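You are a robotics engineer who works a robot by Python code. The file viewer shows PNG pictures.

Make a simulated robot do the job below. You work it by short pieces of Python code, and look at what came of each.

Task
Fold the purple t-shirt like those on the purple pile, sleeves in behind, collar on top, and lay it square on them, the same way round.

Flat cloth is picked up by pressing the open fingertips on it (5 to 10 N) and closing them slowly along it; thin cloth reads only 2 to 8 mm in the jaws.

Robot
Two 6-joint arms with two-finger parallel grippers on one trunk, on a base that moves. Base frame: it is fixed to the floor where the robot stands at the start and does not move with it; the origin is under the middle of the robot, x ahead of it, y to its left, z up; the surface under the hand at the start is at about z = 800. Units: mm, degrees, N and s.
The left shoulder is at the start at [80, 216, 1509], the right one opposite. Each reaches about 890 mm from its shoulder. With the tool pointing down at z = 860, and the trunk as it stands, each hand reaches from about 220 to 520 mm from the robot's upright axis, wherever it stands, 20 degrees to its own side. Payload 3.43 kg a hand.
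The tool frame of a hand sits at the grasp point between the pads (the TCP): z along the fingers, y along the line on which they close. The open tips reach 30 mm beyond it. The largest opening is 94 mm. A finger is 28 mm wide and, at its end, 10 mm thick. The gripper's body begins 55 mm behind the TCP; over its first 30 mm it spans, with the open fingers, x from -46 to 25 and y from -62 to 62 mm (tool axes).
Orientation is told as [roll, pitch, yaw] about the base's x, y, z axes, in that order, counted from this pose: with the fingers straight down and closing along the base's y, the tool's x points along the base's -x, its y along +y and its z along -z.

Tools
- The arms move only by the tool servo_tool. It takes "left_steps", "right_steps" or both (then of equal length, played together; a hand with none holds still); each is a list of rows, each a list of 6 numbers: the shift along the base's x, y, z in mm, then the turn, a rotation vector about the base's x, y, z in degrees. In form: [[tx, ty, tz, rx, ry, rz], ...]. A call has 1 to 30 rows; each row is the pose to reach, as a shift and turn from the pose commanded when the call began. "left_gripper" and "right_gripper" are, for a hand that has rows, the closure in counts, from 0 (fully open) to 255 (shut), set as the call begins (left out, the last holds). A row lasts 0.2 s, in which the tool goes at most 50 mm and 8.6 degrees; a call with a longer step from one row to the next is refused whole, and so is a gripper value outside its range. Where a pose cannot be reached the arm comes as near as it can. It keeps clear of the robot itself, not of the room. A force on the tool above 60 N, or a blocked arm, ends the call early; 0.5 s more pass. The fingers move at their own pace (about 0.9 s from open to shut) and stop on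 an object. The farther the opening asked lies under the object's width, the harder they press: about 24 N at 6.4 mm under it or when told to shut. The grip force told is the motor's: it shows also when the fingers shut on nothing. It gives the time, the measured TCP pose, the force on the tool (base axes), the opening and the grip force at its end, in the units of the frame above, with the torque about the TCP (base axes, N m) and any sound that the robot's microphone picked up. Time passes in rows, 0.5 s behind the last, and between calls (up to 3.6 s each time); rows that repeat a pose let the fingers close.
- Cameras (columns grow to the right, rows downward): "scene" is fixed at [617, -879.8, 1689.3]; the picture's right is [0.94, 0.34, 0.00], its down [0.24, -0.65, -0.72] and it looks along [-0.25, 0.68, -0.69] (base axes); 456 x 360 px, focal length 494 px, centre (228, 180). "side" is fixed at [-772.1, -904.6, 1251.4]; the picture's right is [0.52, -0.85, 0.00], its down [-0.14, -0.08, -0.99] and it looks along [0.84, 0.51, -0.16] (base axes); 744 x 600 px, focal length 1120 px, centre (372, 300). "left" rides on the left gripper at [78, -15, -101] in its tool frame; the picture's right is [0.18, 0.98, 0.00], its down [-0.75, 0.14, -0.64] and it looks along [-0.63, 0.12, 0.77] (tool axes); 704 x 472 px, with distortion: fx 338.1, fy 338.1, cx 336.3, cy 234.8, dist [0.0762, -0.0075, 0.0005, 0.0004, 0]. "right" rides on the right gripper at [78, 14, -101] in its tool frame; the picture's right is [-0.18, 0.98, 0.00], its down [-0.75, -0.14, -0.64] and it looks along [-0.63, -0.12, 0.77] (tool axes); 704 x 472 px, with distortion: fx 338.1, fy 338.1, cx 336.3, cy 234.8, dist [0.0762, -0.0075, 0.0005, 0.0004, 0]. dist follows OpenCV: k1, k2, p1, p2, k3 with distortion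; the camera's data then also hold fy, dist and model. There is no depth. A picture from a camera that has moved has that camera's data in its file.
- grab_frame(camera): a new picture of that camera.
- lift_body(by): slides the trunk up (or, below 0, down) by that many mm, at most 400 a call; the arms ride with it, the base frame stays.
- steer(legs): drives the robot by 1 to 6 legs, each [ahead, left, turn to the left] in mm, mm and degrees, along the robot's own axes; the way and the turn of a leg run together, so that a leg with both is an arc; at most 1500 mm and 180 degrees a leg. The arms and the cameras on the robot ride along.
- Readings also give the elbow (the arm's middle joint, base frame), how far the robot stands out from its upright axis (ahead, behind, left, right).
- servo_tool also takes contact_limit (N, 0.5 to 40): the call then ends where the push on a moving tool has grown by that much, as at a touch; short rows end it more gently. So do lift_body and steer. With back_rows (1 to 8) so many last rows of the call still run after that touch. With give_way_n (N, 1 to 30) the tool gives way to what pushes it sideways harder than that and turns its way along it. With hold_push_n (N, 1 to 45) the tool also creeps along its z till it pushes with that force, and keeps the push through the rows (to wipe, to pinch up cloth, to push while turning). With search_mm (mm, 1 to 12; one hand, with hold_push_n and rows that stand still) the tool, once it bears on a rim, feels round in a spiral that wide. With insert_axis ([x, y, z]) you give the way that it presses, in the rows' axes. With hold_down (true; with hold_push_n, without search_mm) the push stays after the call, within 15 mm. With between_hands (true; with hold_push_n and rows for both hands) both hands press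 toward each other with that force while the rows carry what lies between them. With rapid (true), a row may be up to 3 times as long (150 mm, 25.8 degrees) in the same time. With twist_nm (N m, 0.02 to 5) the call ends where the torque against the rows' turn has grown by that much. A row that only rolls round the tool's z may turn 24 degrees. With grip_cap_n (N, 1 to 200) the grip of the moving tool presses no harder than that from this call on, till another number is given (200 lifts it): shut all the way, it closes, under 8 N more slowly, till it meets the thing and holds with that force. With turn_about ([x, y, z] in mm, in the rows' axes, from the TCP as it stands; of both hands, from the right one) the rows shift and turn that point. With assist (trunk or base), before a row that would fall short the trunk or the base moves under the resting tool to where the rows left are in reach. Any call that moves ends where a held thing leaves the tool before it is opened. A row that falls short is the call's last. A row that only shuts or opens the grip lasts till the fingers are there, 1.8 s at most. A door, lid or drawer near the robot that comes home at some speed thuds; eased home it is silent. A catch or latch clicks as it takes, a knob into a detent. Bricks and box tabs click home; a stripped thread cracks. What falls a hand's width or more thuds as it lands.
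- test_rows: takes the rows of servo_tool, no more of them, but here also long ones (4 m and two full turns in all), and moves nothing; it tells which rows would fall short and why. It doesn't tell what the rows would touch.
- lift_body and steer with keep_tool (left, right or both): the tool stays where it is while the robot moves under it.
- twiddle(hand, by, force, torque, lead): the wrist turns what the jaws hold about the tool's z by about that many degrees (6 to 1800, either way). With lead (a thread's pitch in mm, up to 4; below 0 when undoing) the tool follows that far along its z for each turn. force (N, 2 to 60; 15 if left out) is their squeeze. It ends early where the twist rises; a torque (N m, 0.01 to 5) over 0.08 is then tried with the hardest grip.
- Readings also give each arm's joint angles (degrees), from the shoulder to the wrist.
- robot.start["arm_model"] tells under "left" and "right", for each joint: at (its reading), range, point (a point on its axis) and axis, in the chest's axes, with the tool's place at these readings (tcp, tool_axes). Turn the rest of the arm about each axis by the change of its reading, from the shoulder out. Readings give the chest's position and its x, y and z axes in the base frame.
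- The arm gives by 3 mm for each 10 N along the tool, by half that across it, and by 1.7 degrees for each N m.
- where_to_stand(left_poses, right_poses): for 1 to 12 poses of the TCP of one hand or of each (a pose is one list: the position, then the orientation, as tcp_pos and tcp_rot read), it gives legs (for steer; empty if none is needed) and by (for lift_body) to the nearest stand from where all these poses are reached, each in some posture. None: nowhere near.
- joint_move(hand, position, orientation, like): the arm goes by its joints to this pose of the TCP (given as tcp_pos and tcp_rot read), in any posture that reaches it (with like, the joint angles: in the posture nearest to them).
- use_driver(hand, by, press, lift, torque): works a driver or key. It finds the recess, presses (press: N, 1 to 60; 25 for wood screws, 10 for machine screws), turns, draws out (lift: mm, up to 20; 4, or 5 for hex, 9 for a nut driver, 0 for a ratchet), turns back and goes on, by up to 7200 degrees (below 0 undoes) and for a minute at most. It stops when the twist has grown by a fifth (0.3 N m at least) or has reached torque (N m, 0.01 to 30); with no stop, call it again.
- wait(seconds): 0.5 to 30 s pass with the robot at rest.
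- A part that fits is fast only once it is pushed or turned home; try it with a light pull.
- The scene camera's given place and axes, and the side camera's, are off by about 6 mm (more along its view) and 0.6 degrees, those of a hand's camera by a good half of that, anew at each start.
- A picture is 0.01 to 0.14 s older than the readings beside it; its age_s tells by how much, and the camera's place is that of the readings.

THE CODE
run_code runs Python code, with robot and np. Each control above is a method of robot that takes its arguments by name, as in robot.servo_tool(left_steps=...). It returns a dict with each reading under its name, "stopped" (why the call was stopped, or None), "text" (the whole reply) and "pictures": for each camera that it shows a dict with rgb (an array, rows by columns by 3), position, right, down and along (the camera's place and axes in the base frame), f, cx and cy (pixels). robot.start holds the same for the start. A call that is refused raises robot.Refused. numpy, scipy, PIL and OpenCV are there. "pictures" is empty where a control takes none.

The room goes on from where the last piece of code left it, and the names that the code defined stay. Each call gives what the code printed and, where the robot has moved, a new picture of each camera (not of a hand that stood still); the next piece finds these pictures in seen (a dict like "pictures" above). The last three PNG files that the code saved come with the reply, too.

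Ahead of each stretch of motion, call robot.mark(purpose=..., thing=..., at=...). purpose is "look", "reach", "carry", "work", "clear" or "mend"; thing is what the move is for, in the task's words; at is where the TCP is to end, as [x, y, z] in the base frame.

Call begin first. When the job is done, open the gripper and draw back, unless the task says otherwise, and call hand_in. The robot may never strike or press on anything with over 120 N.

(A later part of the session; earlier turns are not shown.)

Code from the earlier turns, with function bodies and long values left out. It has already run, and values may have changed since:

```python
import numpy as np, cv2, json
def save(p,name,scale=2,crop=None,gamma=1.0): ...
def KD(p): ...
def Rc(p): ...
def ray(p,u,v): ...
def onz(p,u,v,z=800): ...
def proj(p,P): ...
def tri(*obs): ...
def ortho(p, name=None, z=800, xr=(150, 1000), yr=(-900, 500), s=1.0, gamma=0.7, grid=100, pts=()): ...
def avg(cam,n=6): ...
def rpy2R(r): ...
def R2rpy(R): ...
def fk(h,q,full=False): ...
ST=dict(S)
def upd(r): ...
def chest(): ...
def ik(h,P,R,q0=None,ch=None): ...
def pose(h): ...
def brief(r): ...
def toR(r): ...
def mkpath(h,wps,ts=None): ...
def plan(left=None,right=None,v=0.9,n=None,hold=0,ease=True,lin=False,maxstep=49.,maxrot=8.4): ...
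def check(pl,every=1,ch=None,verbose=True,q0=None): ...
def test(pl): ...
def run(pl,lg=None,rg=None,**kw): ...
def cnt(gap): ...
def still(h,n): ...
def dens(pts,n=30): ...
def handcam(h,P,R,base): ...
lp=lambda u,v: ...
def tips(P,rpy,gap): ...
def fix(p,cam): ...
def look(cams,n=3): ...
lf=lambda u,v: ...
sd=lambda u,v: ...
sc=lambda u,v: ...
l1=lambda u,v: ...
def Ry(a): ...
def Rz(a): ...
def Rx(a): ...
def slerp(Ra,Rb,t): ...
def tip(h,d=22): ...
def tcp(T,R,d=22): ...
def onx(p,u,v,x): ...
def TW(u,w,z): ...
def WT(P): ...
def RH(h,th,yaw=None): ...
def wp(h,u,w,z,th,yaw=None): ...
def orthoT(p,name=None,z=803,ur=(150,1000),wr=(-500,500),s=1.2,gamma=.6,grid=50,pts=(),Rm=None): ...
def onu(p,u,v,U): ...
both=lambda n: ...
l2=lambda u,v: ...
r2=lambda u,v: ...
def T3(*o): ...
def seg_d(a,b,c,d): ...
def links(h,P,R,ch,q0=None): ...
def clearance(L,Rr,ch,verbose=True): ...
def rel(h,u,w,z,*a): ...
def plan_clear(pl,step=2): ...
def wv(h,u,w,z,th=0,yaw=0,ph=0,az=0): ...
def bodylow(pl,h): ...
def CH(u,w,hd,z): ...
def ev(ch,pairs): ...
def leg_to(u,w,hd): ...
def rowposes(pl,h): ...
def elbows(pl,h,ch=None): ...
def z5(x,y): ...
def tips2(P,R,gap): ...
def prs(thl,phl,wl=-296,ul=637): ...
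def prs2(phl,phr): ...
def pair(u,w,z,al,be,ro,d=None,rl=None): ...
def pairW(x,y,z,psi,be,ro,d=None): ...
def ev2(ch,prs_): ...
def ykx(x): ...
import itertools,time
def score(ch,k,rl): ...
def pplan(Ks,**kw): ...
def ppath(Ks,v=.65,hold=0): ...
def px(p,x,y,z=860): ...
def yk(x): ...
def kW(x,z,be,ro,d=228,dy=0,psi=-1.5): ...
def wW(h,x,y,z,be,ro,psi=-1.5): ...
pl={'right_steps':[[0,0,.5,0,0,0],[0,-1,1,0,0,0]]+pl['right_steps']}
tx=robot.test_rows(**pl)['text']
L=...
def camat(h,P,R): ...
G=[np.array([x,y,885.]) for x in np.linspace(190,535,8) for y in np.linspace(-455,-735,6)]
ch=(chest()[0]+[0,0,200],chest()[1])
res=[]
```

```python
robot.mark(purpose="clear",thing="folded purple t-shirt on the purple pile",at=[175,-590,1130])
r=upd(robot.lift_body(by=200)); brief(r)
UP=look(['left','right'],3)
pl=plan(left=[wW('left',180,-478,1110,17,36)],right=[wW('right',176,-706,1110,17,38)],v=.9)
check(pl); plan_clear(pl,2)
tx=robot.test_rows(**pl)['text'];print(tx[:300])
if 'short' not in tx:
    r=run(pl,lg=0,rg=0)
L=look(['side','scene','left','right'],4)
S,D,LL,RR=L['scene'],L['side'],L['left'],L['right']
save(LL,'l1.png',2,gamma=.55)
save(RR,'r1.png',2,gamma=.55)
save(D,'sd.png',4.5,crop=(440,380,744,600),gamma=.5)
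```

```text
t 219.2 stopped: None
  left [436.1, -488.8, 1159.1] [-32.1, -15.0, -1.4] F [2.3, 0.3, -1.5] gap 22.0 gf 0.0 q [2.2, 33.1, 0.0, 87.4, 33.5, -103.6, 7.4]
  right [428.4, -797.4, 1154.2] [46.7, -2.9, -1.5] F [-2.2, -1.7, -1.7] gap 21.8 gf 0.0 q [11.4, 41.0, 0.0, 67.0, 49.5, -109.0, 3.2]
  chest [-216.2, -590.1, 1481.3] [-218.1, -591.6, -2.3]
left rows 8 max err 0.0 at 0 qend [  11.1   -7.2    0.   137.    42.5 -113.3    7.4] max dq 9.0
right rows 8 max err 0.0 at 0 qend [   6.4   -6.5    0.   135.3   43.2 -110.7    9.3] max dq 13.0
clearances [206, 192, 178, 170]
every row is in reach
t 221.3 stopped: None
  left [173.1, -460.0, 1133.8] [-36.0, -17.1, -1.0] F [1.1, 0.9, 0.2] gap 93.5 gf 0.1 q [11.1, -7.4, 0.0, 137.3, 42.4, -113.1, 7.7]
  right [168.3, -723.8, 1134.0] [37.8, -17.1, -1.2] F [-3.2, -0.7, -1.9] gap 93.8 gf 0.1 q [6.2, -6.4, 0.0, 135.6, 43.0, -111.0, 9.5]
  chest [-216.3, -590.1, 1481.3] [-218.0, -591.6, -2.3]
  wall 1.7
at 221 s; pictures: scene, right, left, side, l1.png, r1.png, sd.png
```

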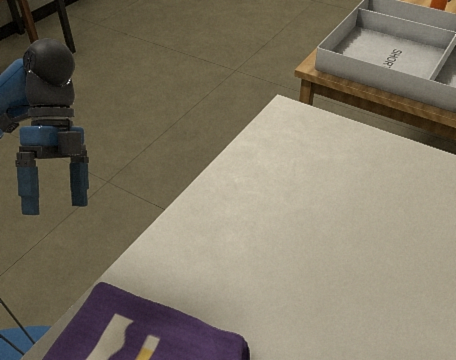

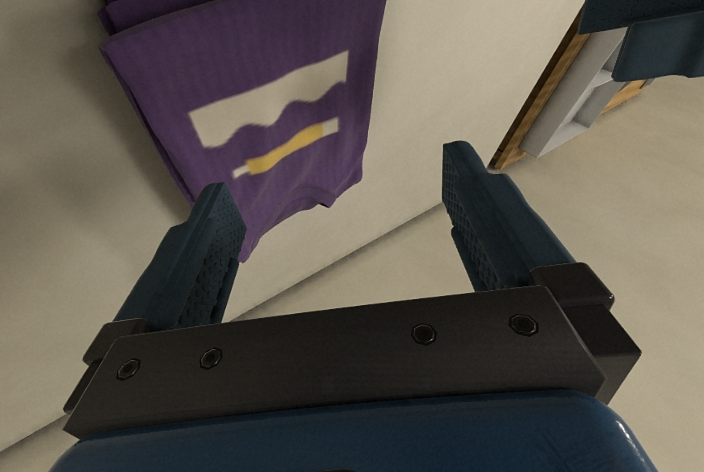

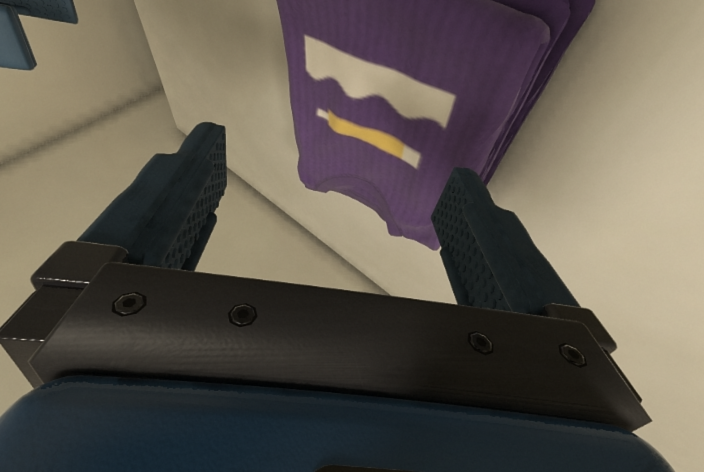

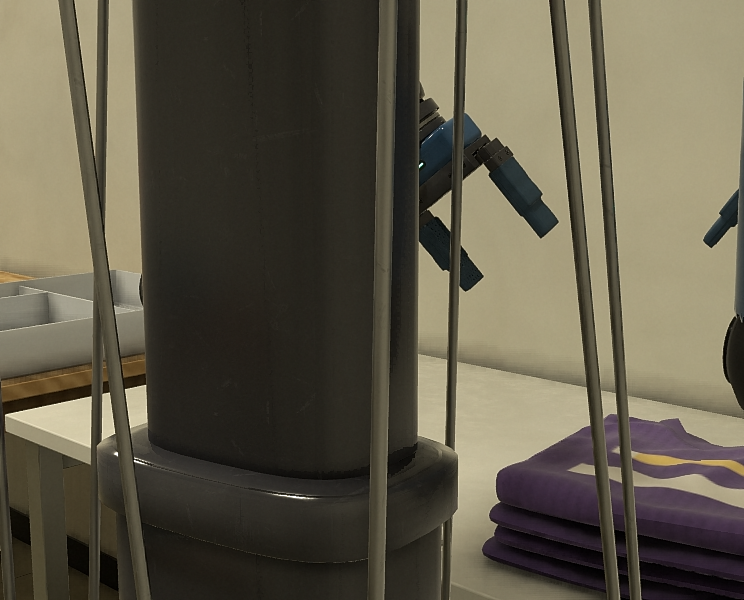

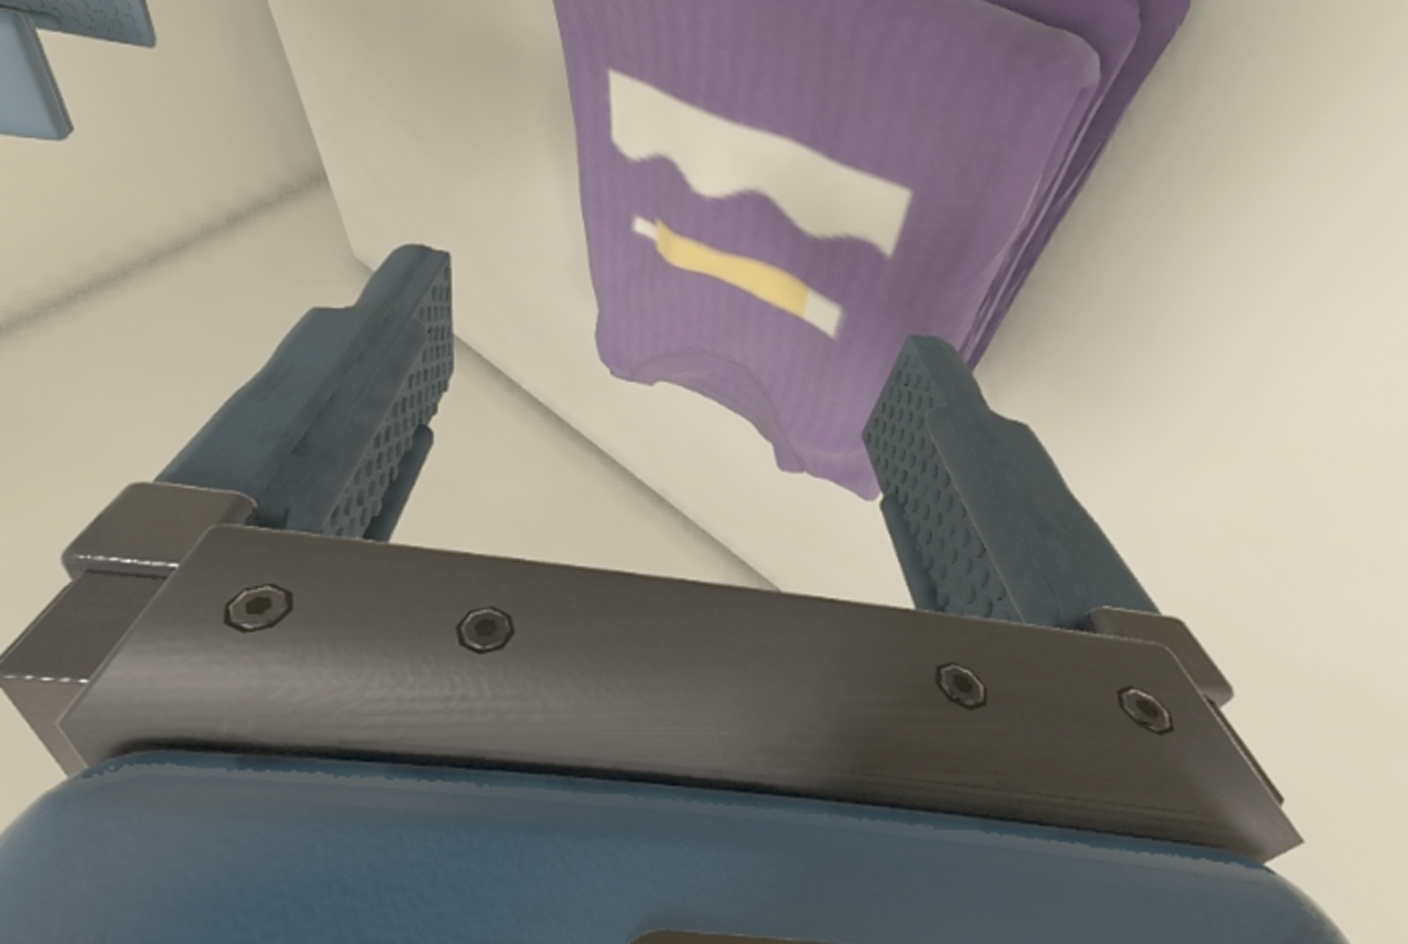

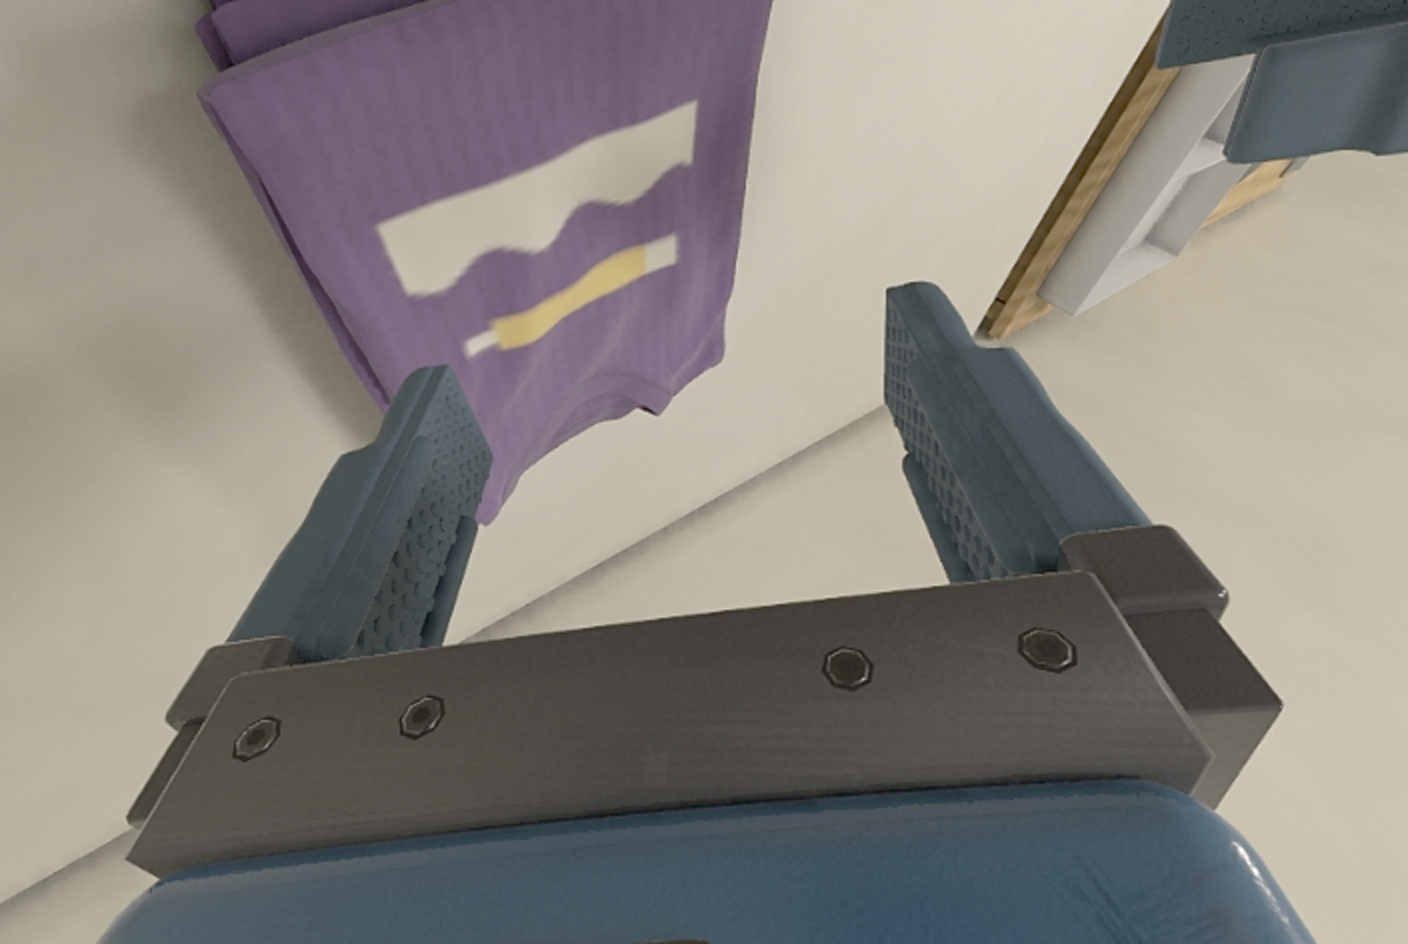

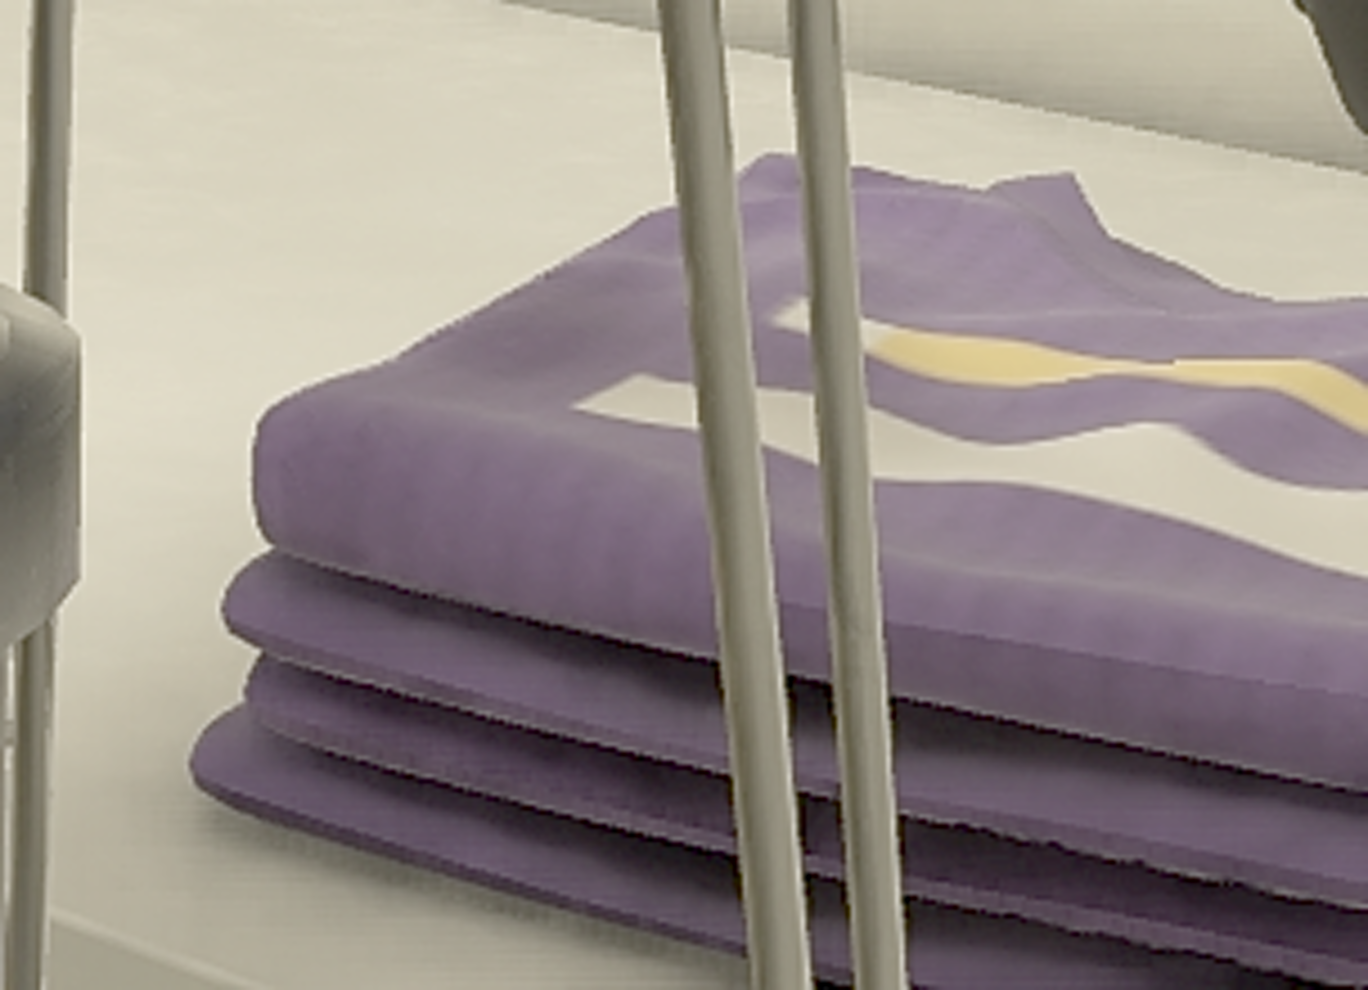

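```python
for nm,o in {'left neck':((LL,390,235),(RR,330,207),(D,678,419)),
             'left shoulder':((LL,436,248),(RR,361,180),(D,611,414)),
             'print BL':((LL,456,95),(RR,348,51),(D,568,470)),
             'print BR':((LL,304,35),(RR,188,113)),
             'yellow mid top':((LL,335,132),(RR,275,160)),
             'right shoulder':((LL,305,186),(RR,243,262)),
             'near-left':((LL,548,30),(D,497,476),(S,100,283))}.items():
    X,e_=tri(*o); print(nm,np.round(X),e_)
print('near-right', onz(RR,99,47,885), 'pile near-right', onz(RR,105,5,857))
ortho(LL,'p1.png',z=884,xr=(140,600),yr=(-800,-400),s=2.2,grid=20,gamma=.5)
ortho(RR,'p2.png',z=884,xr=(140,600),yr=(-800,-400),s=2.2,grid=20,gamma=.5)
ortho(UP['left'],'p3.png',z=880,xr=(300,600),yr=(-800,-400),s=2.5,grid=20,gamma=.5)
```

```text
left neck [ 510. -544.  889.] [2.9, 1.8, 2.5]
left shoulder [ 490. -471.  888.] [5.8, 4.4, 4.4]
print BL [ 261. -507.  890.] [4.8, 4.2, 3.0]
print BR [ 260. -702.  881.] [3.8, 3.8]
yellow mid top [ 342. -636.  907.] [0.6, 0.6]
right shoulder [ 502. -717.  893.] [2.9, 2.9]
near-left [ 197. -455.  891.] [6.9, 4.8, 4.7]
near-right [ 192.1 -741.8  885. ] pile near-right [ 179.5 -720.5  857. ]
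at 221 s; pictures: p1.png, p2.png, p3.png
```

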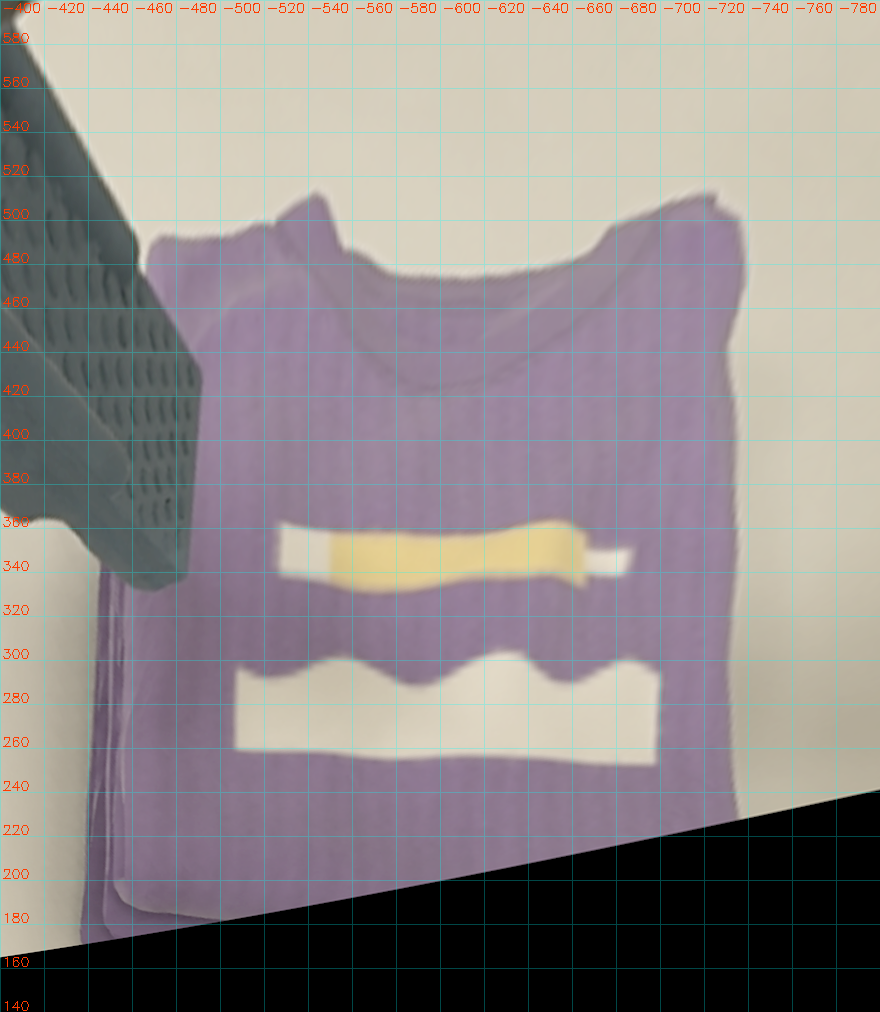

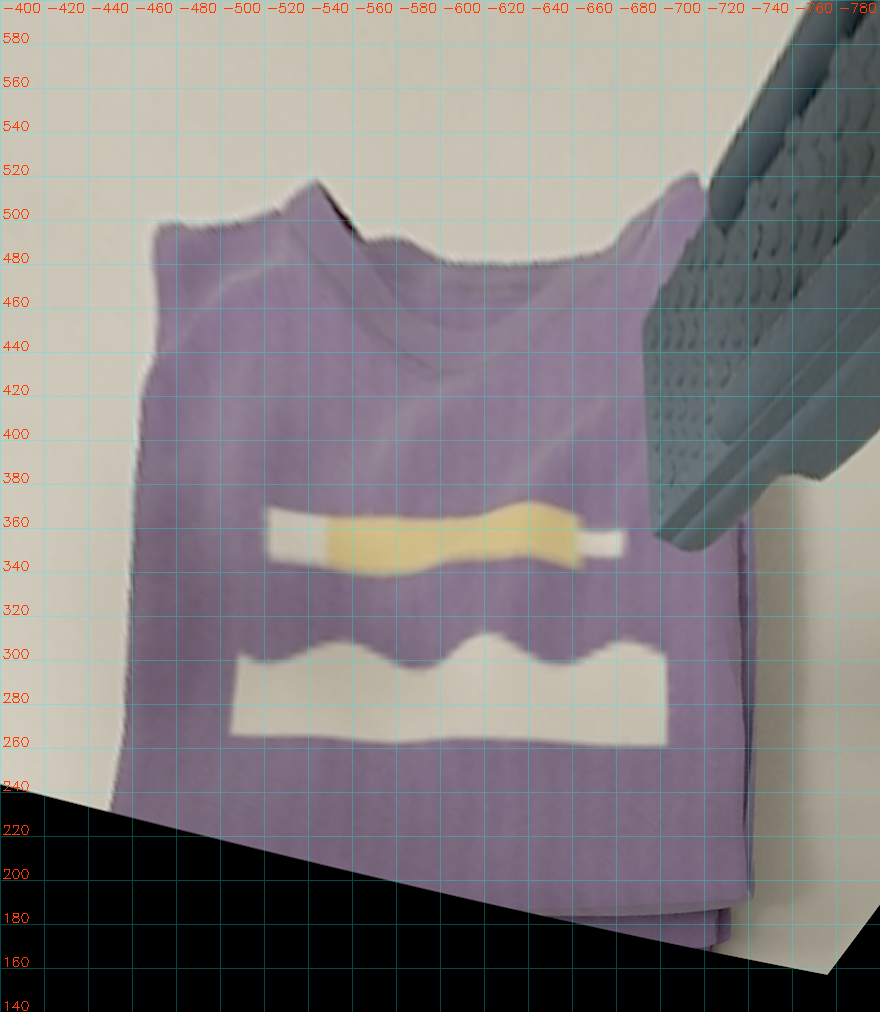

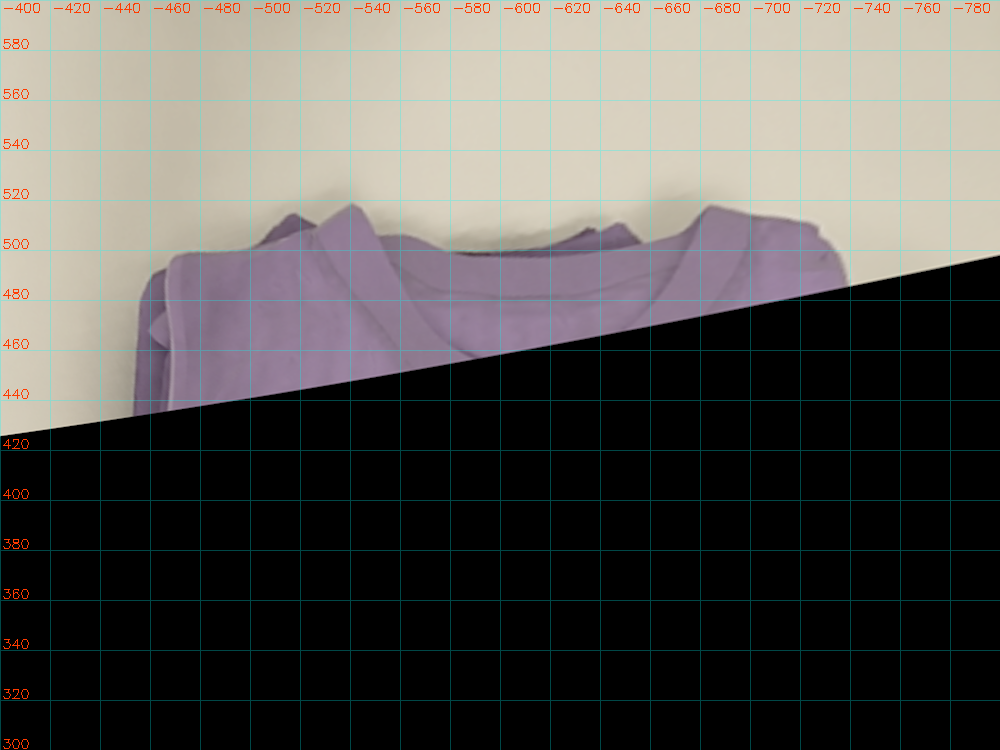

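Request:
hand_in()

```text
Handed in.
```

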